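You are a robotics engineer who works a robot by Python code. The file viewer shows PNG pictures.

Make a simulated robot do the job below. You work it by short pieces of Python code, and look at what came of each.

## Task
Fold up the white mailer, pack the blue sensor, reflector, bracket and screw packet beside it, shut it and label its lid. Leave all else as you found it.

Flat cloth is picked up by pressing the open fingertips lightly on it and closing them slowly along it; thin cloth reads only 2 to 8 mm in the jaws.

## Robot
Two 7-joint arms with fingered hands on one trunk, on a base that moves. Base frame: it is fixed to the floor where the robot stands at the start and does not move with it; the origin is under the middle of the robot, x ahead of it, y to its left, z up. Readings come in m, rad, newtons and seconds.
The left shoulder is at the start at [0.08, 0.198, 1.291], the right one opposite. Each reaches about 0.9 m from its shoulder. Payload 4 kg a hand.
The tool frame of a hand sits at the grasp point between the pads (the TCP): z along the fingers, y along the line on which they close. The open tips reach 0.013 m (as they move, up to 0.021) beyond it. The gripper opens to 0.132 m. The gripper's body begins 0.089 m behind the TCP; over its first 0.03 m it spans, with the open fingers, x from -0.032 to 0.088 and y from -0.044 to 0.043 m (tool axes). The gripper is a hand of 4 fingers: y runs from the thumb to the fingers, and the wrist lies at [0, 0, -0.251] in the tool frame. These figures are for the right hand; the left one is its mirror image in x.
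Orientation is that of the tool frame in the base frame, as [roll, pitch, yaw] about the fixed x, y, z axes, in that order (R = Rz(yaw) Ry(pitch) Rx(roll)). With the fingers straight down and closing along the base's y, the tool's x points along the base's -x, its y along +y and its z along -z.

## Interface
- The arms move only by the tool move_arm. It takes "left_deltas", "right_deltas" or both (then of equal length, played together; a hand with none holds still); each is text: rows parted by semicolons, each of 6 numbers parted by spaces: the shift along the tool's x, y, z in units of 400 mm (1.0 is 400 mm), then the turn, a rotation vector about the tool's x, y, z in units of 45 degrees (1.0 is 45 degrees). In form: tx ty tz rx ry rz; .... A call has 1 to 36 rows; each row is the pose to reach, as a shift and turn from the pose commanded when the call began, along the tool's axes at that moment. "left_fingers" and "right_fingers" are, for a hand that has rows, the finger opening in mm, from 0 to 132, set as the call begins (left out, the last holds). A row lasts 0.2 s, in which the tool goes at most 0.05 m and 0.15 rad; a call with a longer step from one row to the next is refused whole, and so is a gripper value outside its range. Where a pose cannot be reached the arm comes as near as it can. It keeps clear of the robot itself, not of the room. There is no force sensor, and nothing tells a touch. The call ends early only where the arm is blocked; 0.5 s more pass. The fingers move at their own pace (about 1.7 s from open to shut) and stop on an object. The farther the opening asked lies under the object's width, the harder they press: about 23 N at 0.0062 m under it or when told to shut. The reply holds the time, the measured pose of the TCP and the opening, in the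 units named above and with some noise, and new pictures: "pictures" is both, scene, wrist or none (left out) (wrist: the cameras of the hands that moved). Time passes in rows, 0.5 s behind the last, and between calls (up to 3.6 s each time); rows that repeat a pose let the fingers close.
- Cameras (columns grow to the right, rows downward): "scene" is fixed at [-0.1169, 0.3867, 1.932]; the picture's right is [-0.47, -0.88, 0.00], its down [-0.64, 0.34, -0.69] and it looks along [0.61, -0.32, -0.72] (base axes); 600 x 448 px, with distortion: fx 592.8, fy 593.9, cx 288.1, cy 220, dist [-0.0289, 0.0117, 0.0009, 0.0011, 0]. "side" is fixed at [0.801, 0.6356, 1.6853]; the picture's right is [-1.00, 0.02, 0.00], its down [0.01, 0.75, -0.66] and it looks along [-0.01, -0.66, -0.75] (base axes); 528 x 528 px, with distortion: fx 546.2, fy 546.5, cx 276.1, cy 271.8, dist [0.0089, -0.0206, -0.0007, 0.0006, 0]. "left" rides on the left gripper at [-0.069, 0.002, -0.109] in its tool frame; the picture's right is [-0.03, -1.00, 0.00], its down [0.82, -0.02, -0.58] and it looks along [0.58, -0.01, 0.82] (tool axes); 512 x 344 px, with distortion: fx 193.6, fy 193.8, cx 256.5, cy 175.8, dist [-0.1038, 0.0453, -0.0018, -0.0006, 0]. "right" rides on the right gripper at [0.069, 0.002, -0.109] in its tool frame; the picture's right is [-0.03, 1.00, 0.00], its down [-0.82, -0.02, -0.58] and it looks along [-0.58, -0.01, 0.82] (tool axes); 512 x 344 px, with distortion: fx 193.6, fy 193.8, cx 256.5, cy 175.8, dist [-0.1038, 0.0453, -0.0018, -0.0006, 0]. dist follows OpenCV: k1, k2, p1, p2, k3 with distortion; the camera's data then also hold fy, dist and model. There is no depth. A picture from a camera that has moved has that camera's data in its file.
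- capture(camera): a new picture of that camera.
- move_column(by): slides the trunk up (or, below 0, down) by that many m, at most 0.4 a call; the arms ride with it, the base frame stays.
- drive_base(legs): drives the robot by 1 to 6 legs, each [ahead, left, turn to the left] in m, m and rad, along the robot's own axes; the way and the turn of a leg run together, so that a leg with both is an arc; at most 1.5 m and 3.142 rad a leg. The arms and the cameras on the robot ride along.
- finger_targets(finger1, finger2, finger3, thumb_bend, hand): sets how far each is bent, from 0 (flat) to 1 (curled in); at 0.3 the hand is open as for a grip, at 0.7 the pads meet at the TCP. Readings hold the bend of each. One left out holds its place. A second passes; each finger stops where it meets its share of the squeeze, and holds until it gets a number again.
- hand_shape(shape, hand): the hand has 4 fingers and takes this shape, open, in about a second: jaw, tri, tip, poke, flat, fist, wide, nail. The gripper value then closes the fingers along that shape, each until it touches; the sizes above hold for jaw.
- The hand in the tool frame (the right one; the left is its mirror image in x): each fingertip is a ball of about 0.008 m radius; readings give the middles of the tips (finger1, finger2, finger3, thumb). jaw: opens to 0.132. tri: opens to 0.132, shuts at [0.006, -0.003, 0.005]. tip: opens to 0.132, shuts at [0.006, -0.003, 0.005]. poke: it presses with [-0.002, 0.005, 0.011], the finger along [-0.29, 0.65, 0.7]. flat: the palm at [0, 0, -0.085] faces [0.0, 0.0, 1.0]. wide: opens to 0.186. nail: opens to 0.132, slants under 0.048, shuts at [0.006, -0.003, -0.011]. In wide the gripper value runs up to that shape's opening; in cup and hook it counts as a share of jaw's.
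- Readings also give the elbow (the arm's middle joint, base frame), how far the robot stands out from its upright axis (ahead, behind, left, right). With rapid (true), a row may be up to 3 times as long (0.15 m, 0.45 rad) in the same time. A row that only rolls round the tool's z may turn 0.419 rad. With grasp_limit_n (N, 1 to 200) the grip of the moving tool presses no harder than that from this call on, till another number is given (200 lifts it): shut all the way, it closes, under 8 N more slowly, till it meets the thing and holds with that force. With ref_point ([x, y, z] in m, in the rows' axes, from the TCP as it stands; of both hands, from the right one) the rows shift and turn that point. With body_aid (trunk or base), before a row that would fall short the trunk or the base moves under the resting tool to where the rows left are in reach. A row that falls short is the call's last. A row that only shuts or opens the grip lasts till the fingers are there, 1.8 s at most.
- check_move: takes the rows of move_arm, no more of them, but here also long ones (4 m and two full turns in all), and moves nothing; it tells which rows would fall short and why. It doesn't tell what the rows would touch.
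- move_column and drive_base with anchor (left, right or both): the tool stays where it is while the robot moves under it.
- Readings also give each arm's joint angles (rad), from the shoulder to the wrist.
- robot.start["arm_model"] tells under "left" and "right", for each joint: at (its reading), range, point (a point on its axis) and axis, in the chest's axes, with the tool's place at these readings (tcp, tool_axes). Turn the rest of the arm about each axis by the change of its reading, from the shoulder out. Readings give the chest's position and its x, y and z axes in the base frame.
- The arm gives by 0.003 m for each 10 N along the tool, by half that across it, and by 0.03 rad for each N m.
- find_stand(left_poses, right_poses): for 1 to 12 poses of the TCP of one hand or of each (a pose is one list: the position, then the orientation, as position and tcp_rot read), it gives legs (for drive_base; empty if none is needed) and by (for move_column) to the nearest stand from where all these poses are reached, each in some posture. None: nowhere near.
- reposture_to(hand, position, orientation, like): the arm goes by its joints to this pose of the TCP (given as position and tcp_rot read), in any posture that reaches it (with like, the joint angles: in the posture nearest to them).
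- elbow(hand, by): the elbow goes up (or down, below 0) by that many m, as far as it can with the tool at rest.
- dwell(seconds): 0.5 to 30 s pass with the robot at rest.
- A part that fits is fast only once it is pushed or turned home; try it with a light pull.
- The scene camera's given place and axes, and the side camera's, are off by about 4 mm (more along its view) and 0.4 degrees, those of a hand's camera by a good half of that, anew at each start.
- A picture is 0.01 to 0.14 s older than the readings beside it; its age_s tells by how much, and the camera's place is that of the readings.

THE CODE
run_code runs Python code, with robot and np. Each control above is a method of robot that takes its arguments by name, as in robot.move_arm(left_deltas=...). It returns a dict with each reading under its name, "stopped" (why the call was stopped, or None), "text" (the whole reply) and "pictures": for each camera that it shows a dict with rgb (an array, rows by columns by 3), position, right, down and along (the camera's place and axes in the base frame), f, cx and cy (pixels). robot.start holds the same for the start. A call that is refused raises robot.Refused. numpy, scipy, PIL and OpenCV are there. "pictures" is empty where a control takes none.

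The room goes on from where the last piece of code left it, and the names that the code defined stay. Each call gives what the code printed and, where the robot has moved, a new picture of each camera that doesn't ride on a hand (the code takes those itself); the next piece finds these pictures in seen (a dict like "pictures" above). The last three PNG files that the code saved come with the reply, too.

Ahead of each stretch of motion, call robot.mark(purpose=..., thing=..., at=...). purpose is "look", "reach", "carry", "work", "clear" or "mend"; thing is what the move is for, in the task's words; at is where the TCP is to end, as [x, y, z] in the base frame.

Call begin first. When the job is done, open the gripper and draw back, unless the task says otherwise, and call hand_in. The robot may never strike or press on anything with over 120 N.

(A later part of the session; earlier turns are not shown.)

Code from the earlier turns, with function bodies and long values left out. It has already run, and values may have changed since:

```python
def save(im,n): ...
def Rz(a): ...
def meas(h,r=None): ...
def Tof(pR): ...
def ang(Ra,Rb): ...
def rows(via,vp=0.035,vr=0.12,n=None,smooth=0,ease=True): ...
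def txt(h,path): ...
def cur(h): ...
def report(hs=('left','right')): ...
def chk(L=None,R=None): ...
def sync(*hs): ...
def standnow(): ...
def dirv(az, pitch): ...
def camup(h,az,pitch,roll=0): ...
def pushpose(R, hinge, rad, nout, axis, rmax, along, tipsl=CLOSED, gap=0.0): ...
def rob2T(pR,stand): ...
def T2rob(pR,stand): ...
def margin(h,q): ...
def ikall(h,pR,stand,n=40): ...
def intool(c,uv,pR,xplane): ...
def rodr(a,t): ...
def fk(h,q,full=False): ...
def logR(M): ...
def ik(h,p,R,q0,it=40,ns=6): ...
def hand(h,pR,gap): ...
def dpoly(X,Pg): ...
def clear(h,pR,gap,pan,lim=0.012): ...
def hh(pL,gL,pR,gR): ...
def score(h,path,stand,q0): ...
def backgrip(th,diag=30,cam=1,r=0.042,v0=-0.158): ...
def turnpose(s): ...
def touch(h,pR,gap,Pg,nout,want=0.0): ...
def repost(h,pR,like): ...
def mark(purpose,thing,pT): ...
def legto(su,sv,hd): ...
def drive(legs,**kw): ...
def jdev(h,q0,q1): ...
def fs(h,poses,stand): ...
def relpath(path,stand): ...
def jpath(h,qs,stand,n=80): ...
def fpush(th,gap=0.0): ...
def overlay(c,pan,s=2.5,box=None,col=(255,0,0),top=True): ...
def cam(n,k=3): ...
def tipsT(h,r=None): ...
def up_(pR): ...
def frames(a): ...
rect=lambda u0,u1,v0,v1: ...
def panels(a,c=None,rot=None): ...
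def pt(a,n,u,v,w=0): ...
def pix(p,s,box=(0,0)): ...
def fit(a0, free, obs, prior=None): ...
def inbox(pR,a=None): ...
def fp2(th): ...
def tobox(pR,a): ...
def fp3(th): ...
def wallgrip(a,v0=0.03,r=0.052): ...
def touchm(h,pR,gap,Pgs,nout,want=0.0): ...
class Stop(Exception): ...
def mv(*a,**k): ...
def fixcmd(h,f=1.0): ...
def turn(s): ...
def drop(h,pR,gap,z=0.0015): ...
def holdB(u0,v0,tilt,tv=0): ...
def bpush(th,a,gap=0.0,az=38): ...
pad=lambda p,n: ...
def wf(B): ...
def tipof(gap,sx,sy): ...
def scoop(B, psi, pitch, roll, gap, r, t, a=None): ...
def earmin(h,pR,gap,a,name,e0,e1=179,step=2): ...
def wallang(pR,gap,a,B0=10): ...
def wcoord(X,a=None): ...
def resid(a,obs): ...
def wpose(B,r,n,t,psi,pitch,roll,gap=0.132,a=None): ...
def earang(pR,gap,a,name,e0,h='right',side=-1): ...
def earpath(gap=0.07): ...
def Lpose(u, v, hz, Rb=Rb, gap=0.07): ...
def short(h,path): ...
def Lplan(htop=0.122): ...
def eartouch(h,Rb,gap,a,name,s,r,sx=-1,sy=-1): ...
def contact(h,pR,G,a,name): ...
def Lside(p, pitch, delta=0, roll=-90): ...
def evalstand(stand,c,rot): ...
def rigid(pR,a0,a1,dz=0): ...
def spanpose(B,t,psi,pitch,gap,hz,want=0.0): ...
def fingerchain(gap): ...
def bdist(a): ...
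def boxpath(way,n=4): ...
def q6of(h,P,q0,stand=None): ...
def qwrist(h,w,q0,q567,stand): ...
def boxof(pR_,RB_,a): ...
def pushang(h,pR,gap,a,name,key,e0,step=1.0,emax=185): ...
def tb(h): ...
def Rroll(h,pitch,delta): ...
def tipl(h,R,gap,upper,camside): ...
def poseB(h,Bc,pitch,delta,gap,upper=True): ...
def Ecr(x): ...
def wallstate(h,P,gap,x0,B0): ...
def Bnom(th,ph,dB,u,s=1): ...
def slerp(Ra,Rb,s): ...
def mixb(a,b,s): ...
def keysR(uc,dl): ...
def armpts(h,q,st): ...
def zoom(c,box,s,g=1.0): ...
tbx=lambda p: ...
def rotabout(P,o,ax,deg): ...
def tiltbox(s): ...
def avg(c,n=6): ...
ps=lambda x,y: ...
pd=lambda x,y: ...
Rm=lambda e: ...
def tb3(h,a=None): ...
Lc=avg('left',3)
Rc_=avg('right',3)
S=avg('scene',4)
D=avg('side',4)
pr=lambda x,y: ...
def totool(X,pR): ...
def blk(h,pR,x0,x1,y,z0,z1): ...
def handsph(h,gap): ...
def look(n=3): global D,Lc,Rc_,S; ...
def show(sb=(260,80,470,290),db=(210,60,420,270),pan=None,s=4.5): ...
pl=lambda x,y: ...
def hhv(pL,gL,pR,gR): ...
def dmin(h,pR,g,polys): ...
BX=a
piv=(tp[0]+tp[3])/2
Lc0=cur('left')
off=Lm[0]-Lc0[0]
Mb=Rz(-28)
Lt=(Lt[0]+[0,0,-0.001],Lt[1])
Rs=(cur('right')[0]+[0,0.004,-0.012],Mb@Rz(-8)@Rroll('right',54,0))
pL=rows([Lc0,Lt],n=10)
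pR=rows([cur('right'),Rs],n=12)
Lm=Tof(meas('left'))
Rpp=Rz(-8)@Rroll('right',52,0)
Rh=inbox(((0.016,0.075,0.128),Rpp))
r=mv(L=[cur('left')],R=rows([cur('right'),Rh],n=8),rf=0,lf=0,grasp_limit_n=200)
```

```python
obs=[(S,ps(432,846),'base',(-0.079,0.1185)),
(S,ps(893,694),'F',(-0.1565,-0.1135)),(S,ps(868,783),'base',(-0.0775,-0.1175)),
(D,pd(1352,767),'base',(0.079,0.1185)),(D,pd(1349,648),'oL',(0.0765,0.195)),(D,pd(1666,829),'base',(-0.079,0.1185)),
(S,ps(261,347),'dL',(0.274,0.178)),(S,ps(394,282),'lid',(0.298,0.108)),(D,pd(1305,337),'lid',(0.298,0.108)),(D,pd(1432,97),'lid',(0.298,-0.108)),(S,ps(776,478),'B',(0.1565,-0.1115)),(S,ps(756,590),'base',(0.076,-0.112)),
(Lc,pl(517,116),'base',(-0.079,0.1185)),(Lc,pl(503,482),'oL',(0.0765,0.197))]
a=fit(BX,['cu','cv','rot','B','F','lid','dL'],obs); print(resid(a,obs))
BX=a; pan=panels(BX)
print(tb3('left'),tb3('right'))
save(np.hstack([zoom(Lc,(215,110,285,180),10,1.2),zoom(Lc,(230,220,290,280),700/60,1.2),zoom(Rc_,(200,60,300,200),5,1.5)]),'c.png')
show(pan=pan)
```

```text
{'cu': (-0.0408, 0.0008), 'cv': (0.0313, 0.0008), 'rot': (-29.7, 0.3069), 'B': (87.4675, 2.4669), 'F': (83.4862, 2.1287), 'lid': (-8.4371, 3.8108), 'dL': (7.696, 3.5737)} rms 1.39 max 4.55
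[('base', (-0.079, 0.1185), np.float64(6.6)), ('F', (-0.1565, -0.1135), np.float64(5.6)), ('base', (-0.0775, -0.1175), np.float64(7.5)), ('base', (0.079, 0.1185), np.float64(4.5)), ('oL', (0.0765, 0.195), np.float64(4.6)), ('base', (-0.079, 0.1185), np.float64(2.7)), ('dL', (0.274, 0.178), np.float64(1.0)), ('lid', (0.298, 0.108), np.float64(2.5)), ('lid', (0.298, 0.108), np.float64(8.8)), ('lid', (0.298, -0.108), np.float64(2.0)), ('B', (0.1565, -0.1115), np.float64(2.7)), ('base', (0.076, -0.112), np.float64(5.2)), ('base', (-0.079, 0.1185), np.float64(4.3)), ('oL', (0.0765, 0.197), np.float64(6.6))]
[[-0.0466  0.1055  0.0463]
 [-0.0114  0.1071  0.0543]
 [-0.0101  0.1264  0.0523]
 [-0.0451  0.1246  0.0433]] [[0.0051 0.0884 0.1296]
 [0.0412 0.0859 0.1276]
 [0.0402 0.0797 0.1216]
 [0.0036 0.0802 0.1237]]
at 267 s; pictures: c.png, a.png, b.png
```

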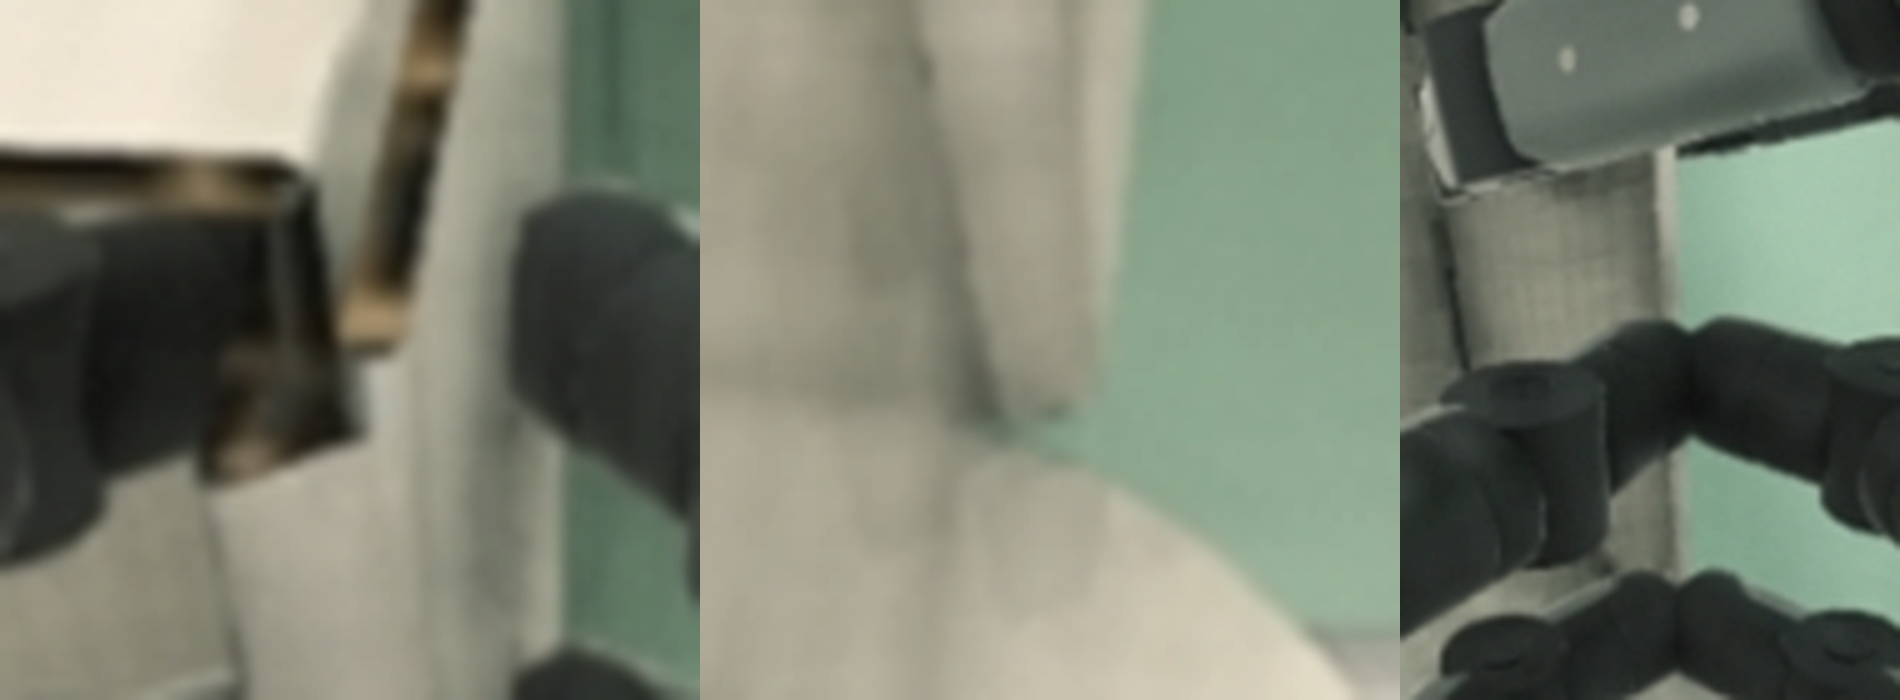

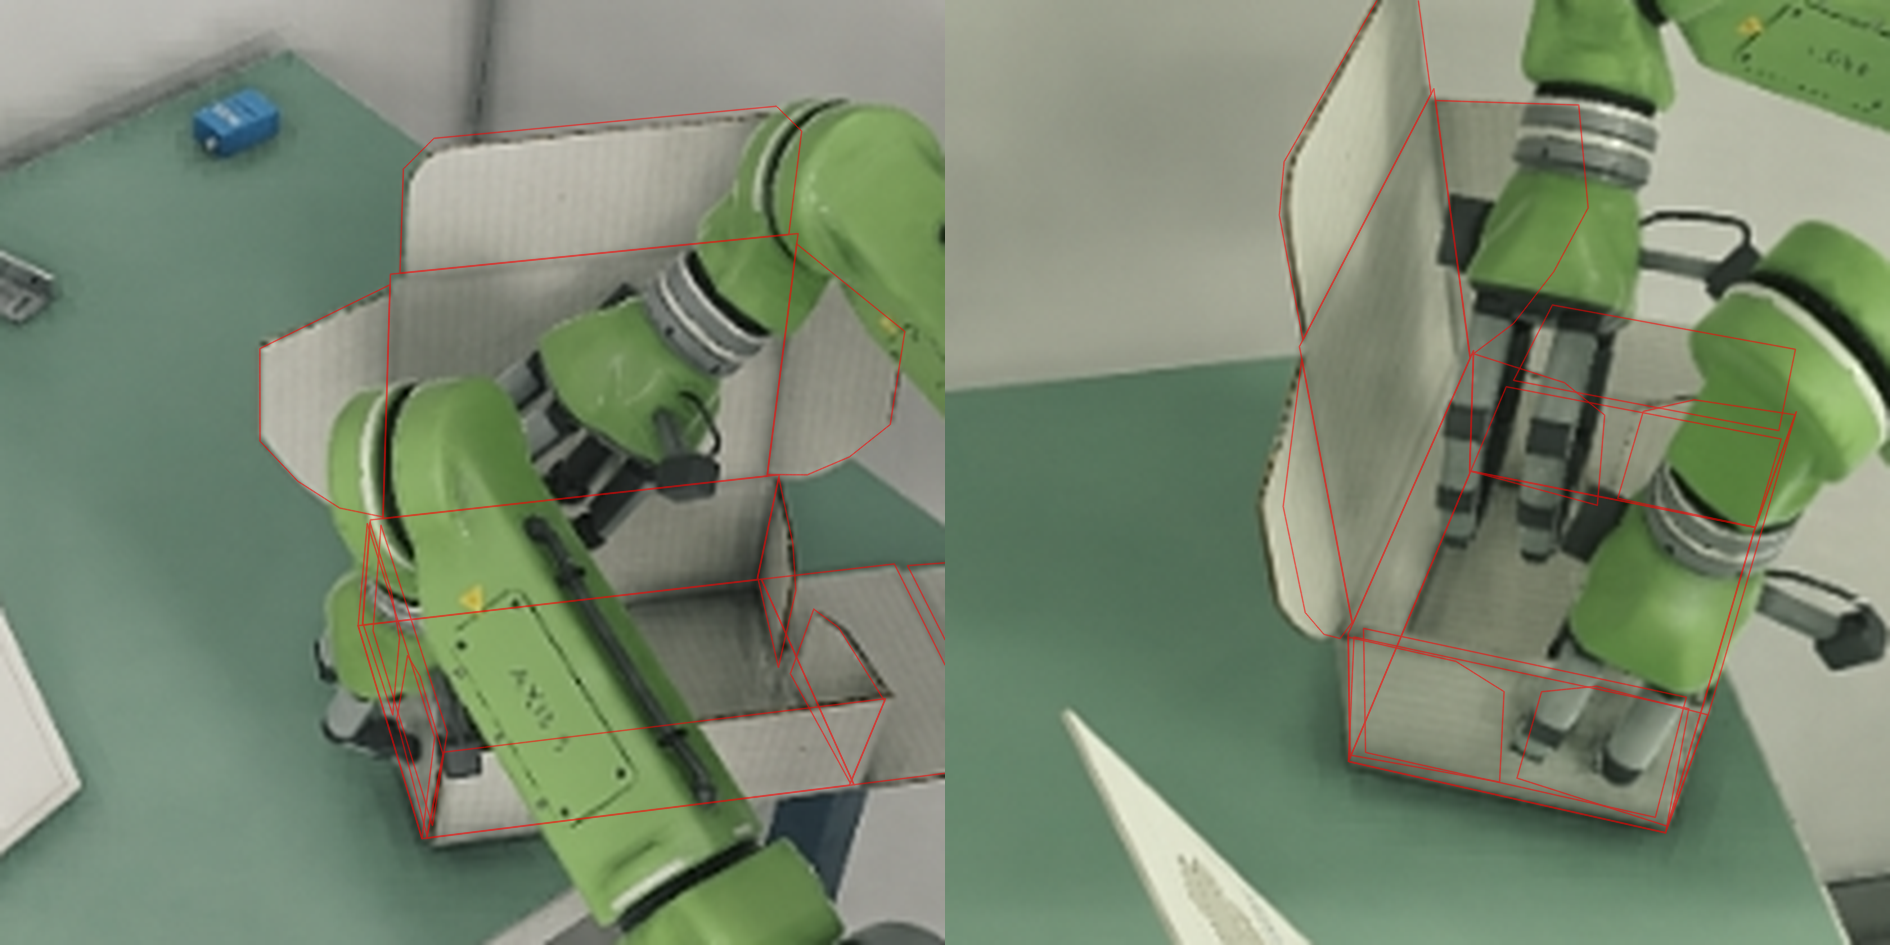

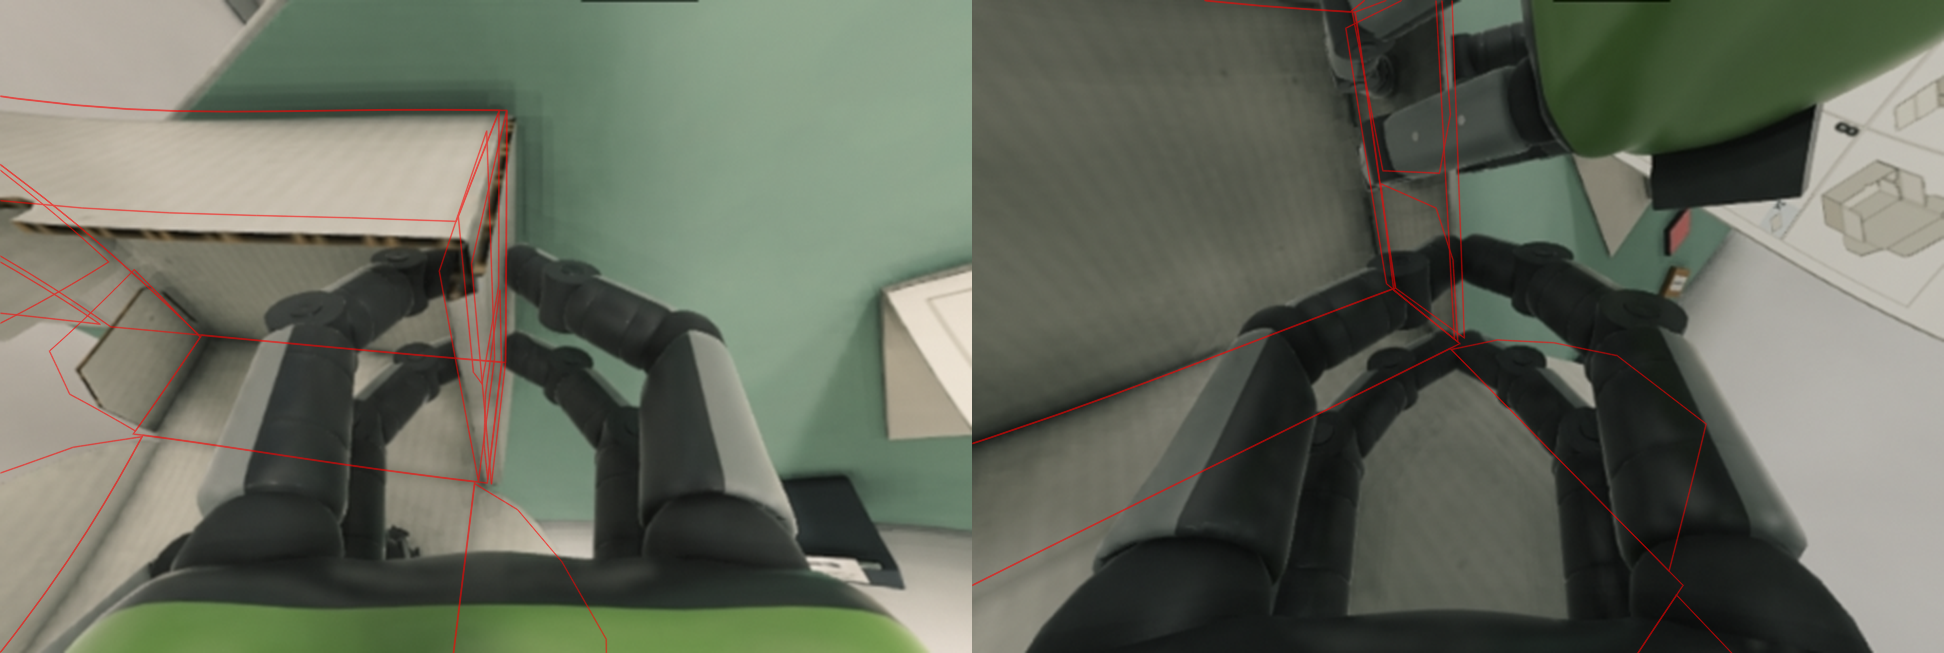

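```python
Lm=Tof(meas('left'))
Rc0=tobox(cur('right'),BX); tl=tb3('right'); lowm=(tl[2]+tl[3])/2
offb=Rc0[1].T@(lowm-tobox(Tof(meas('right')),BX)[0]); print(offb)
Rn=Rz(-3)@Rroll('right',56,1)
def pressat(h_): return inbox((np.array([0.027,0.1152,h_])-Rn@offb,Rn))
Pa,Pb,Pc=pressat(0.108),pressat(0.092),pressat(0.078)
for p in (Pa,Pb,pressat(0.087)): print(hh(Lm,0.006,p,0.0),clear('right',p,0.0,panels(dict(BX,B=90,lid=-2))))
pR=rows([cur('right'),Pa],n=5,ease=False)+rows([Pa,Pb],n=3,ease=False)+rows([Pb,Pc],n=5)
print(short('right',pR))
mark('work','top of the left side wall of the mailer',Pc[0])
r=mv(R=pR)
report(['left']); print(r['left_bend'],r['right_bend'],tb3('right'))
look();show()
save(np.hstack([zoom(Lc,(215,110,285,180),10,1.2),zoom(Lc,(230,220,290,280),700/60,1.2),zoom(Rc_,(200,60,300,200),5,1.5)]),'c.png')
```

```text
[ 0.0006 -0.0037  0.0053]
fing-fing 17 []
palm-cam 11 ['eBL/tip 7', 'oL/tip 2', 'iL/tip 1']
palm-cam 10 ['eBL/tip 2', 'oL/tip -2', 'iL/tip -4']
every row is in reach
TEXT ["right joints allow a turn about the tool's z of: [3.316, -2.793]"]
rows 13 clock 272.0
right T [0.0421 0.1167 0.0951] err mm [ 1.9 -1.  10.6] deg [ 0.1 -0.4 -0.2] open 0.0 q [-0.555, 0.771, 0.168, 0.956, 0.935, -1.737, -0.216]
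left T [-0.0105  0.1456  0.0513] err mm [-0.5  1.9 -1.2] deg [ 0.2 -0.1  0.1] open 0.0143 q [0.239, -0.251, 1.222, 1.009, 1.0, -2.176, -1.183]
[0.7, 0.71, 0.68, 0.66] [0.7, 0.71, 0.72, 0.7] [[0.0125 0.125  0.0956]
 [0.048  0.1216 0.0952]
 [0.0474 0.114  0.0903]
 [0.0111 0.117  0.0904]]
at 272 s; pictures: scene, side, a.png, b.png, c.png
```

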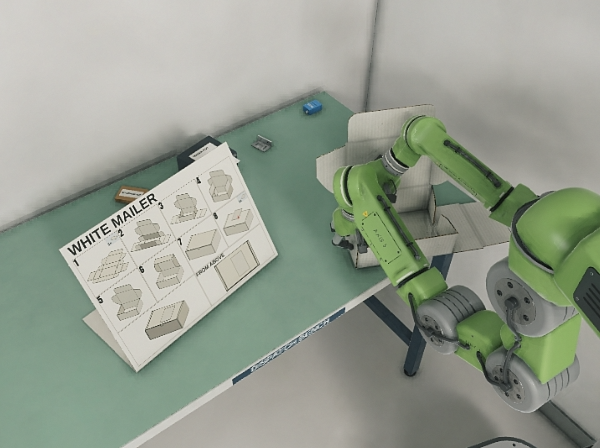

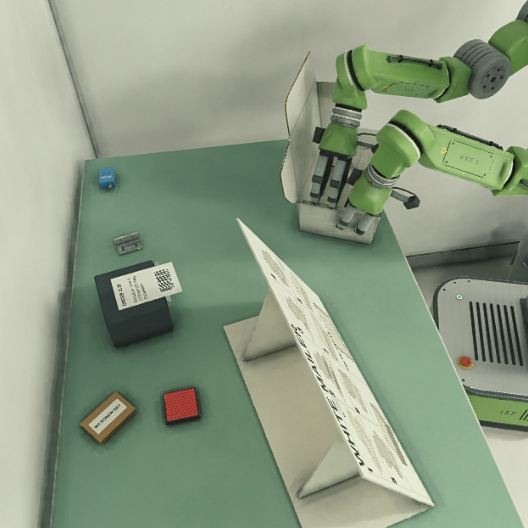

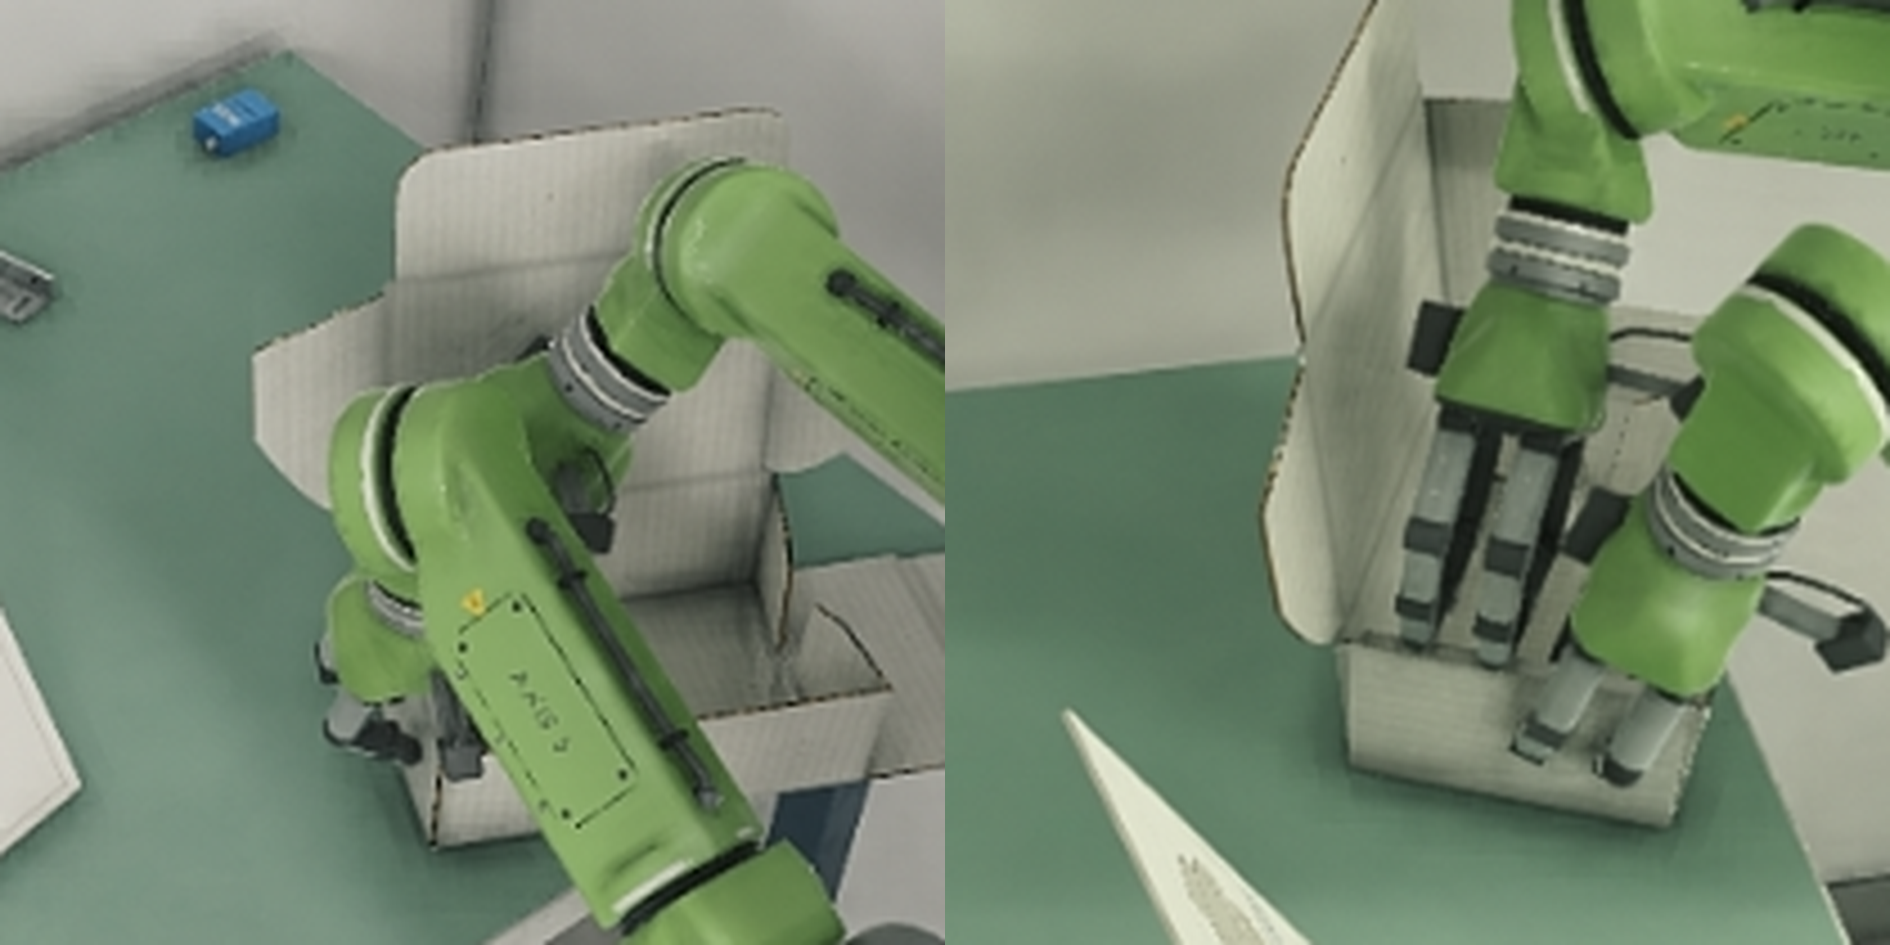

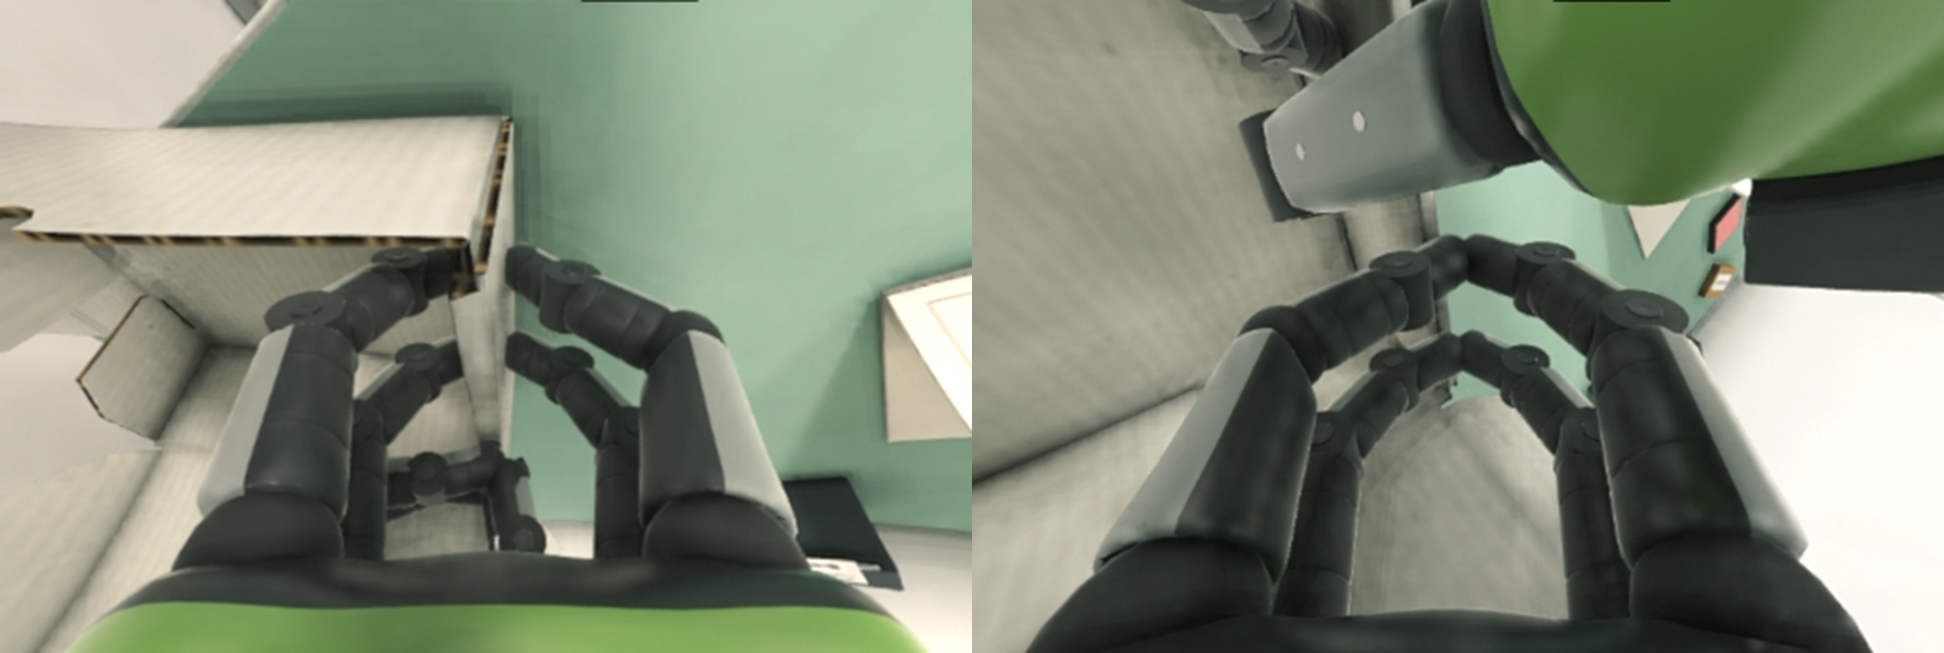

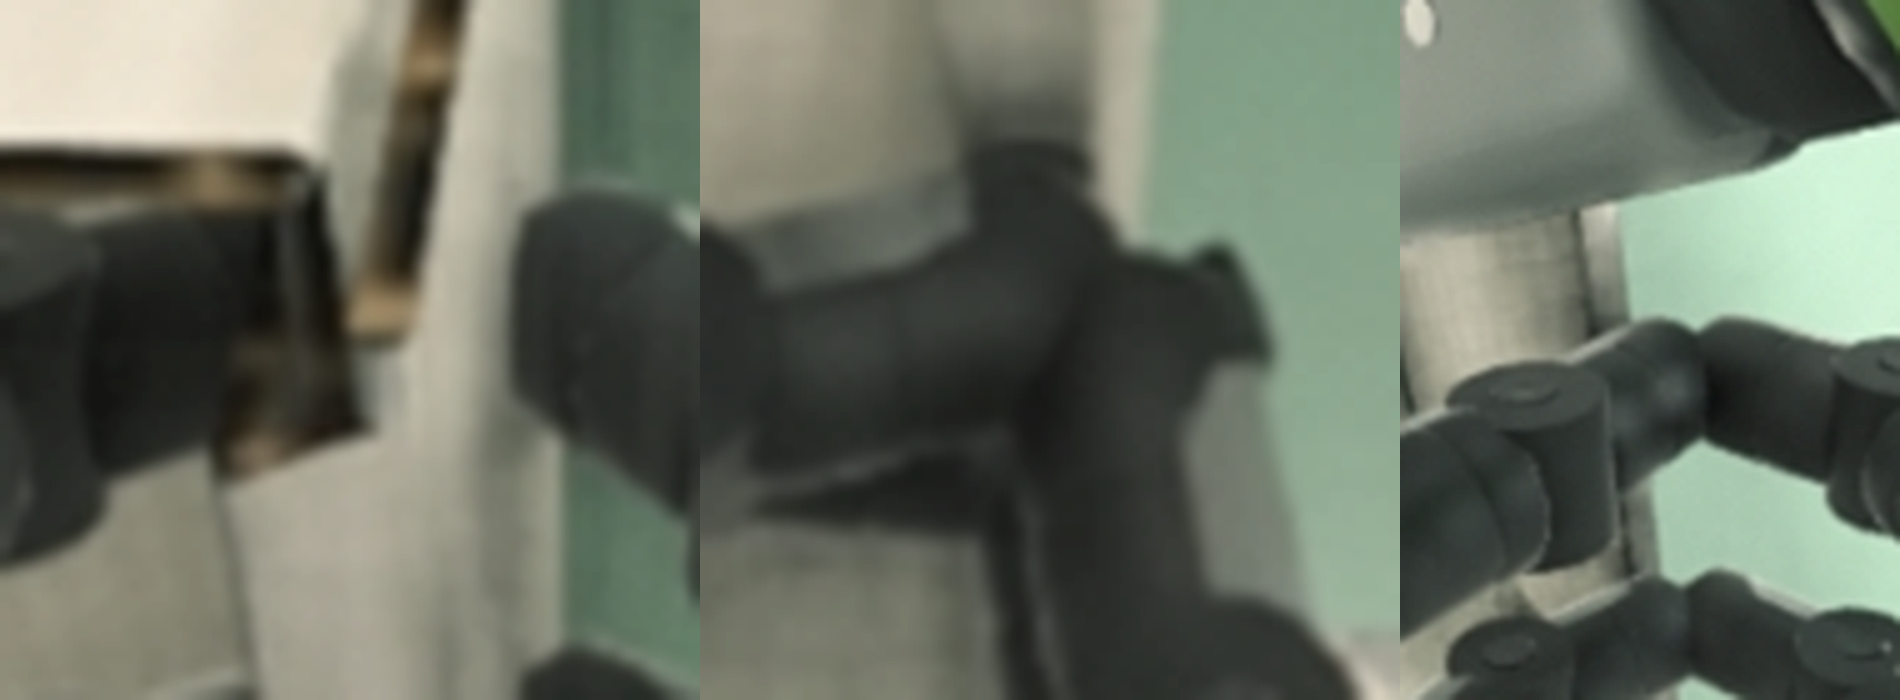

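```python
mark('work','left side wall of the mailer',cur('left')[0])
r=mv(L=[cur('left')]*4,grasp_limit_n=9)
report(['right']); print(r['left_bend'],r['right_bend'],tb3('right'),tb3('left'))
look();show()
save(np.hstack([zoom(Lc,(215,110,285,180),10,1.2),zoom(Lc,(230,220,290,280),700/60,1.2),zoom(Rc_,(200,90,300,230),5,1.5)]),'c.png')
```

```text
TEXT ["left joints allow a turn about the tool's z of: [2.094, -4.363]"]
rows 4 clock 274.0
left T [-0.0097  0.1463  0.0521] err mm [ 0.4  2.5 -0.4] deg [ 0.3 -0.   0.1] open 0.0132 q [0.239, -0.25, 1.223, 1.005, 1.002, -2.18, -1.182]
right T [0.0423 0.1165 0.095 ] err mm [ 2.1 -1.2 10.5] deg [ 0.1 -0.5 -0.1] open 0.0 q [-0.555, 0.771, 0.168, 0.956, 0.934, -1.735, -0.218]
[0.7, 0.71, 0.67, 0.66] [0.7, 0.71, 0.72, 0.7] [[0.0128 0.125  0.0954]
 [0.0483 0.1216 0.0951]
 [0.0477 0.114  0.0902]
 [0.0116 0.1179 0.0914]] [[-0.0466  0.1049  0.0438]
 [-0.0121  0.1079  0.0544]
 [-0.01    0.1265  0.0511]
 [-0.0455  0.1259  0.0421]]
at 274 s; pictures: scene, side, a.png, b.png, c.png
```

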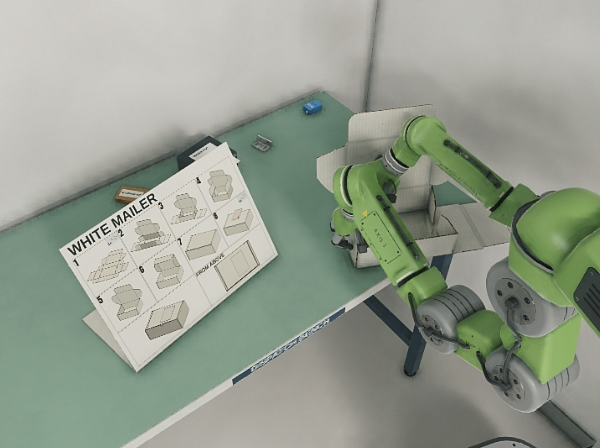

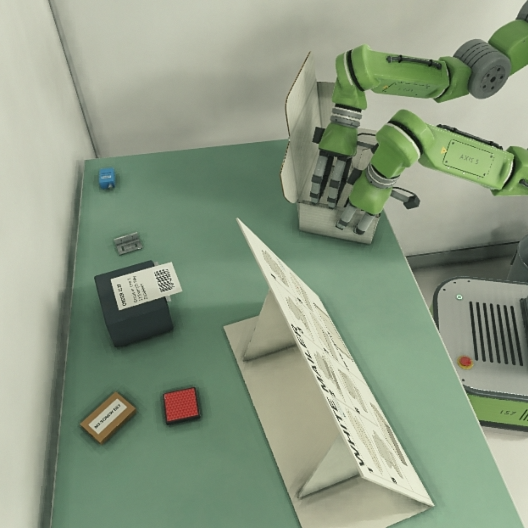

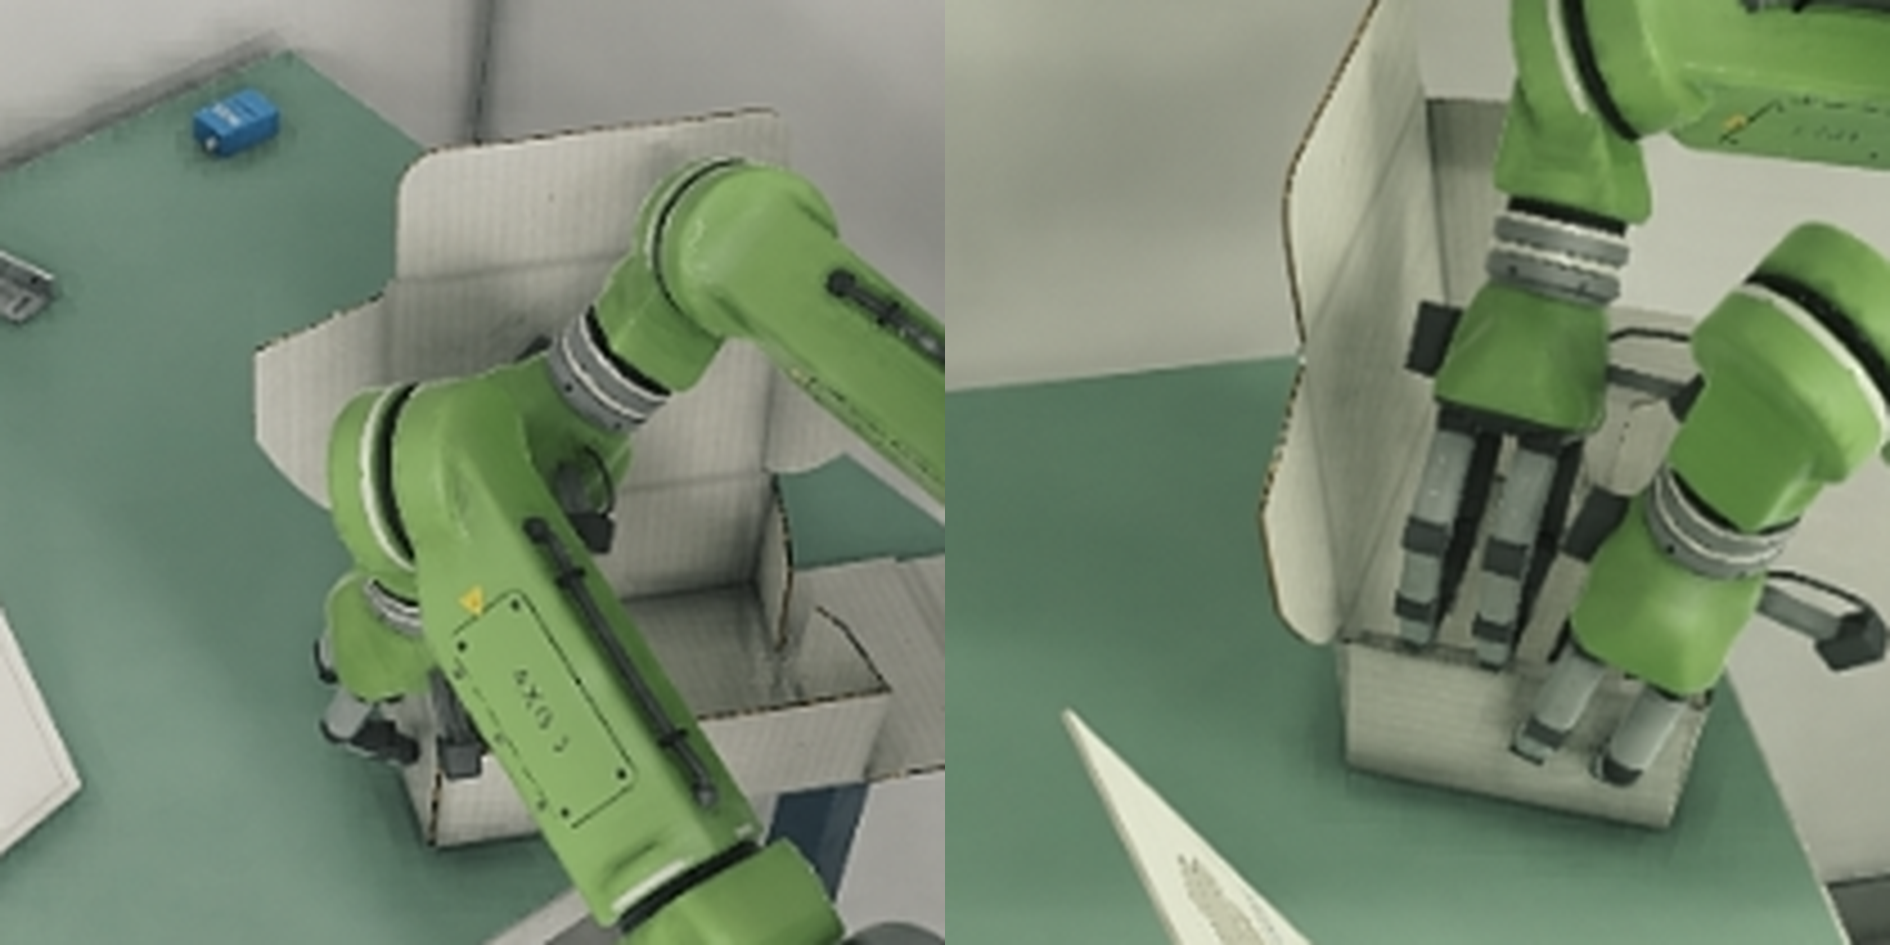

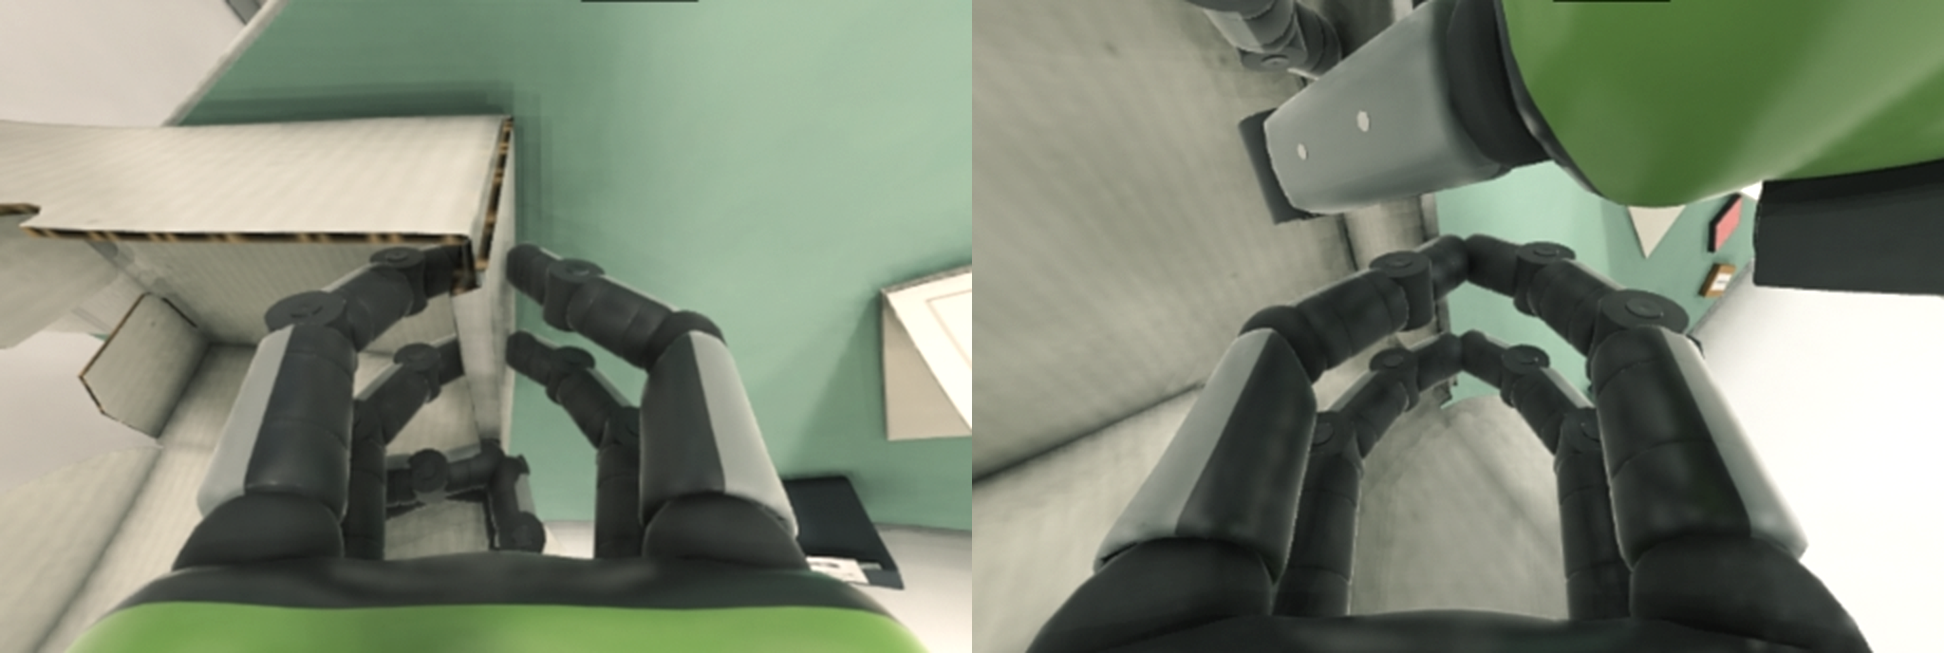

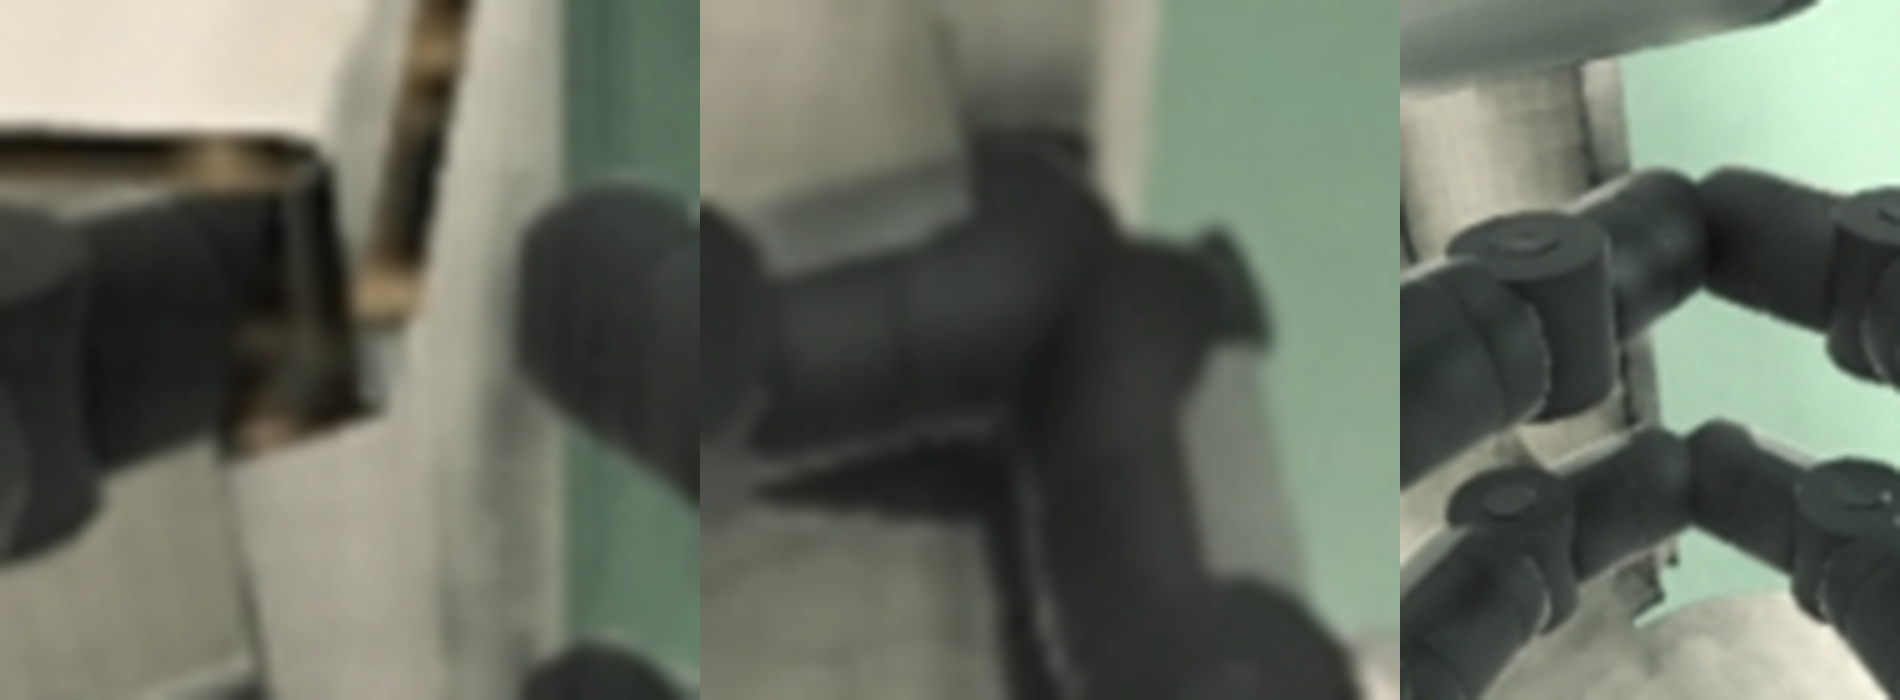

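```python
Lc_before=Lc; Rc_before=Rc_
mark('work','left side wall of the mailer, check that it holds',cur('left')[0])
r=mv(L=[cur('left')]*3,lf=24)
report(['right']); print(r['left_bend'],tb3('right'),tb3('left'))
look();show()
save(np.hstack([zoom(Lc,(215,110,285,180),10,1.2),zoom(Rc_before,(170,0,290,230),700/230,1.5),zoom(Rc_,(170,0,290,230),700/230,1.5)]),'c.png')
```

```text
TEXT ["left joints allow a turn about the tool's z of: [2.094, -4.363]"]
rows 3 clock 276.3
left T [-0.0087  0.1437  0.0532] err mm [ 1.3 -0.   0.7] deg [ 0.  -0.1  0.1] open 0.0217 q [0.239, -0.246, 1.223, 1.005, 1.004, -2.178, -1.182]
right T [0.0411 0.1174 0.0935] err mm [ 0.9 -0.3  9. ] deg [ 0.1 -0.6 -0.1] open 0.0 q [-0.557, 0.771, 0.164, 0.955, 0.93, -1.728, -0.22]
[0.66, 0.68, 0.64, 0.64] [[0.0113 0.1251 0.0939]
 [0.0472 0.1229 0.0918]
 [0.0462 0.1141 0.0887]
 [0.0093 0.1166 0.0882]] [[-0.0444  0.098   0.0459]
 [-0.0098  0.1002  0.056 ]
 [-0.0082  0.1323  0.0513]
 [-0.0441  0.1286  0.0433]]
at 276 s; pictures: scene, side, a.png, b.png, c.png
```

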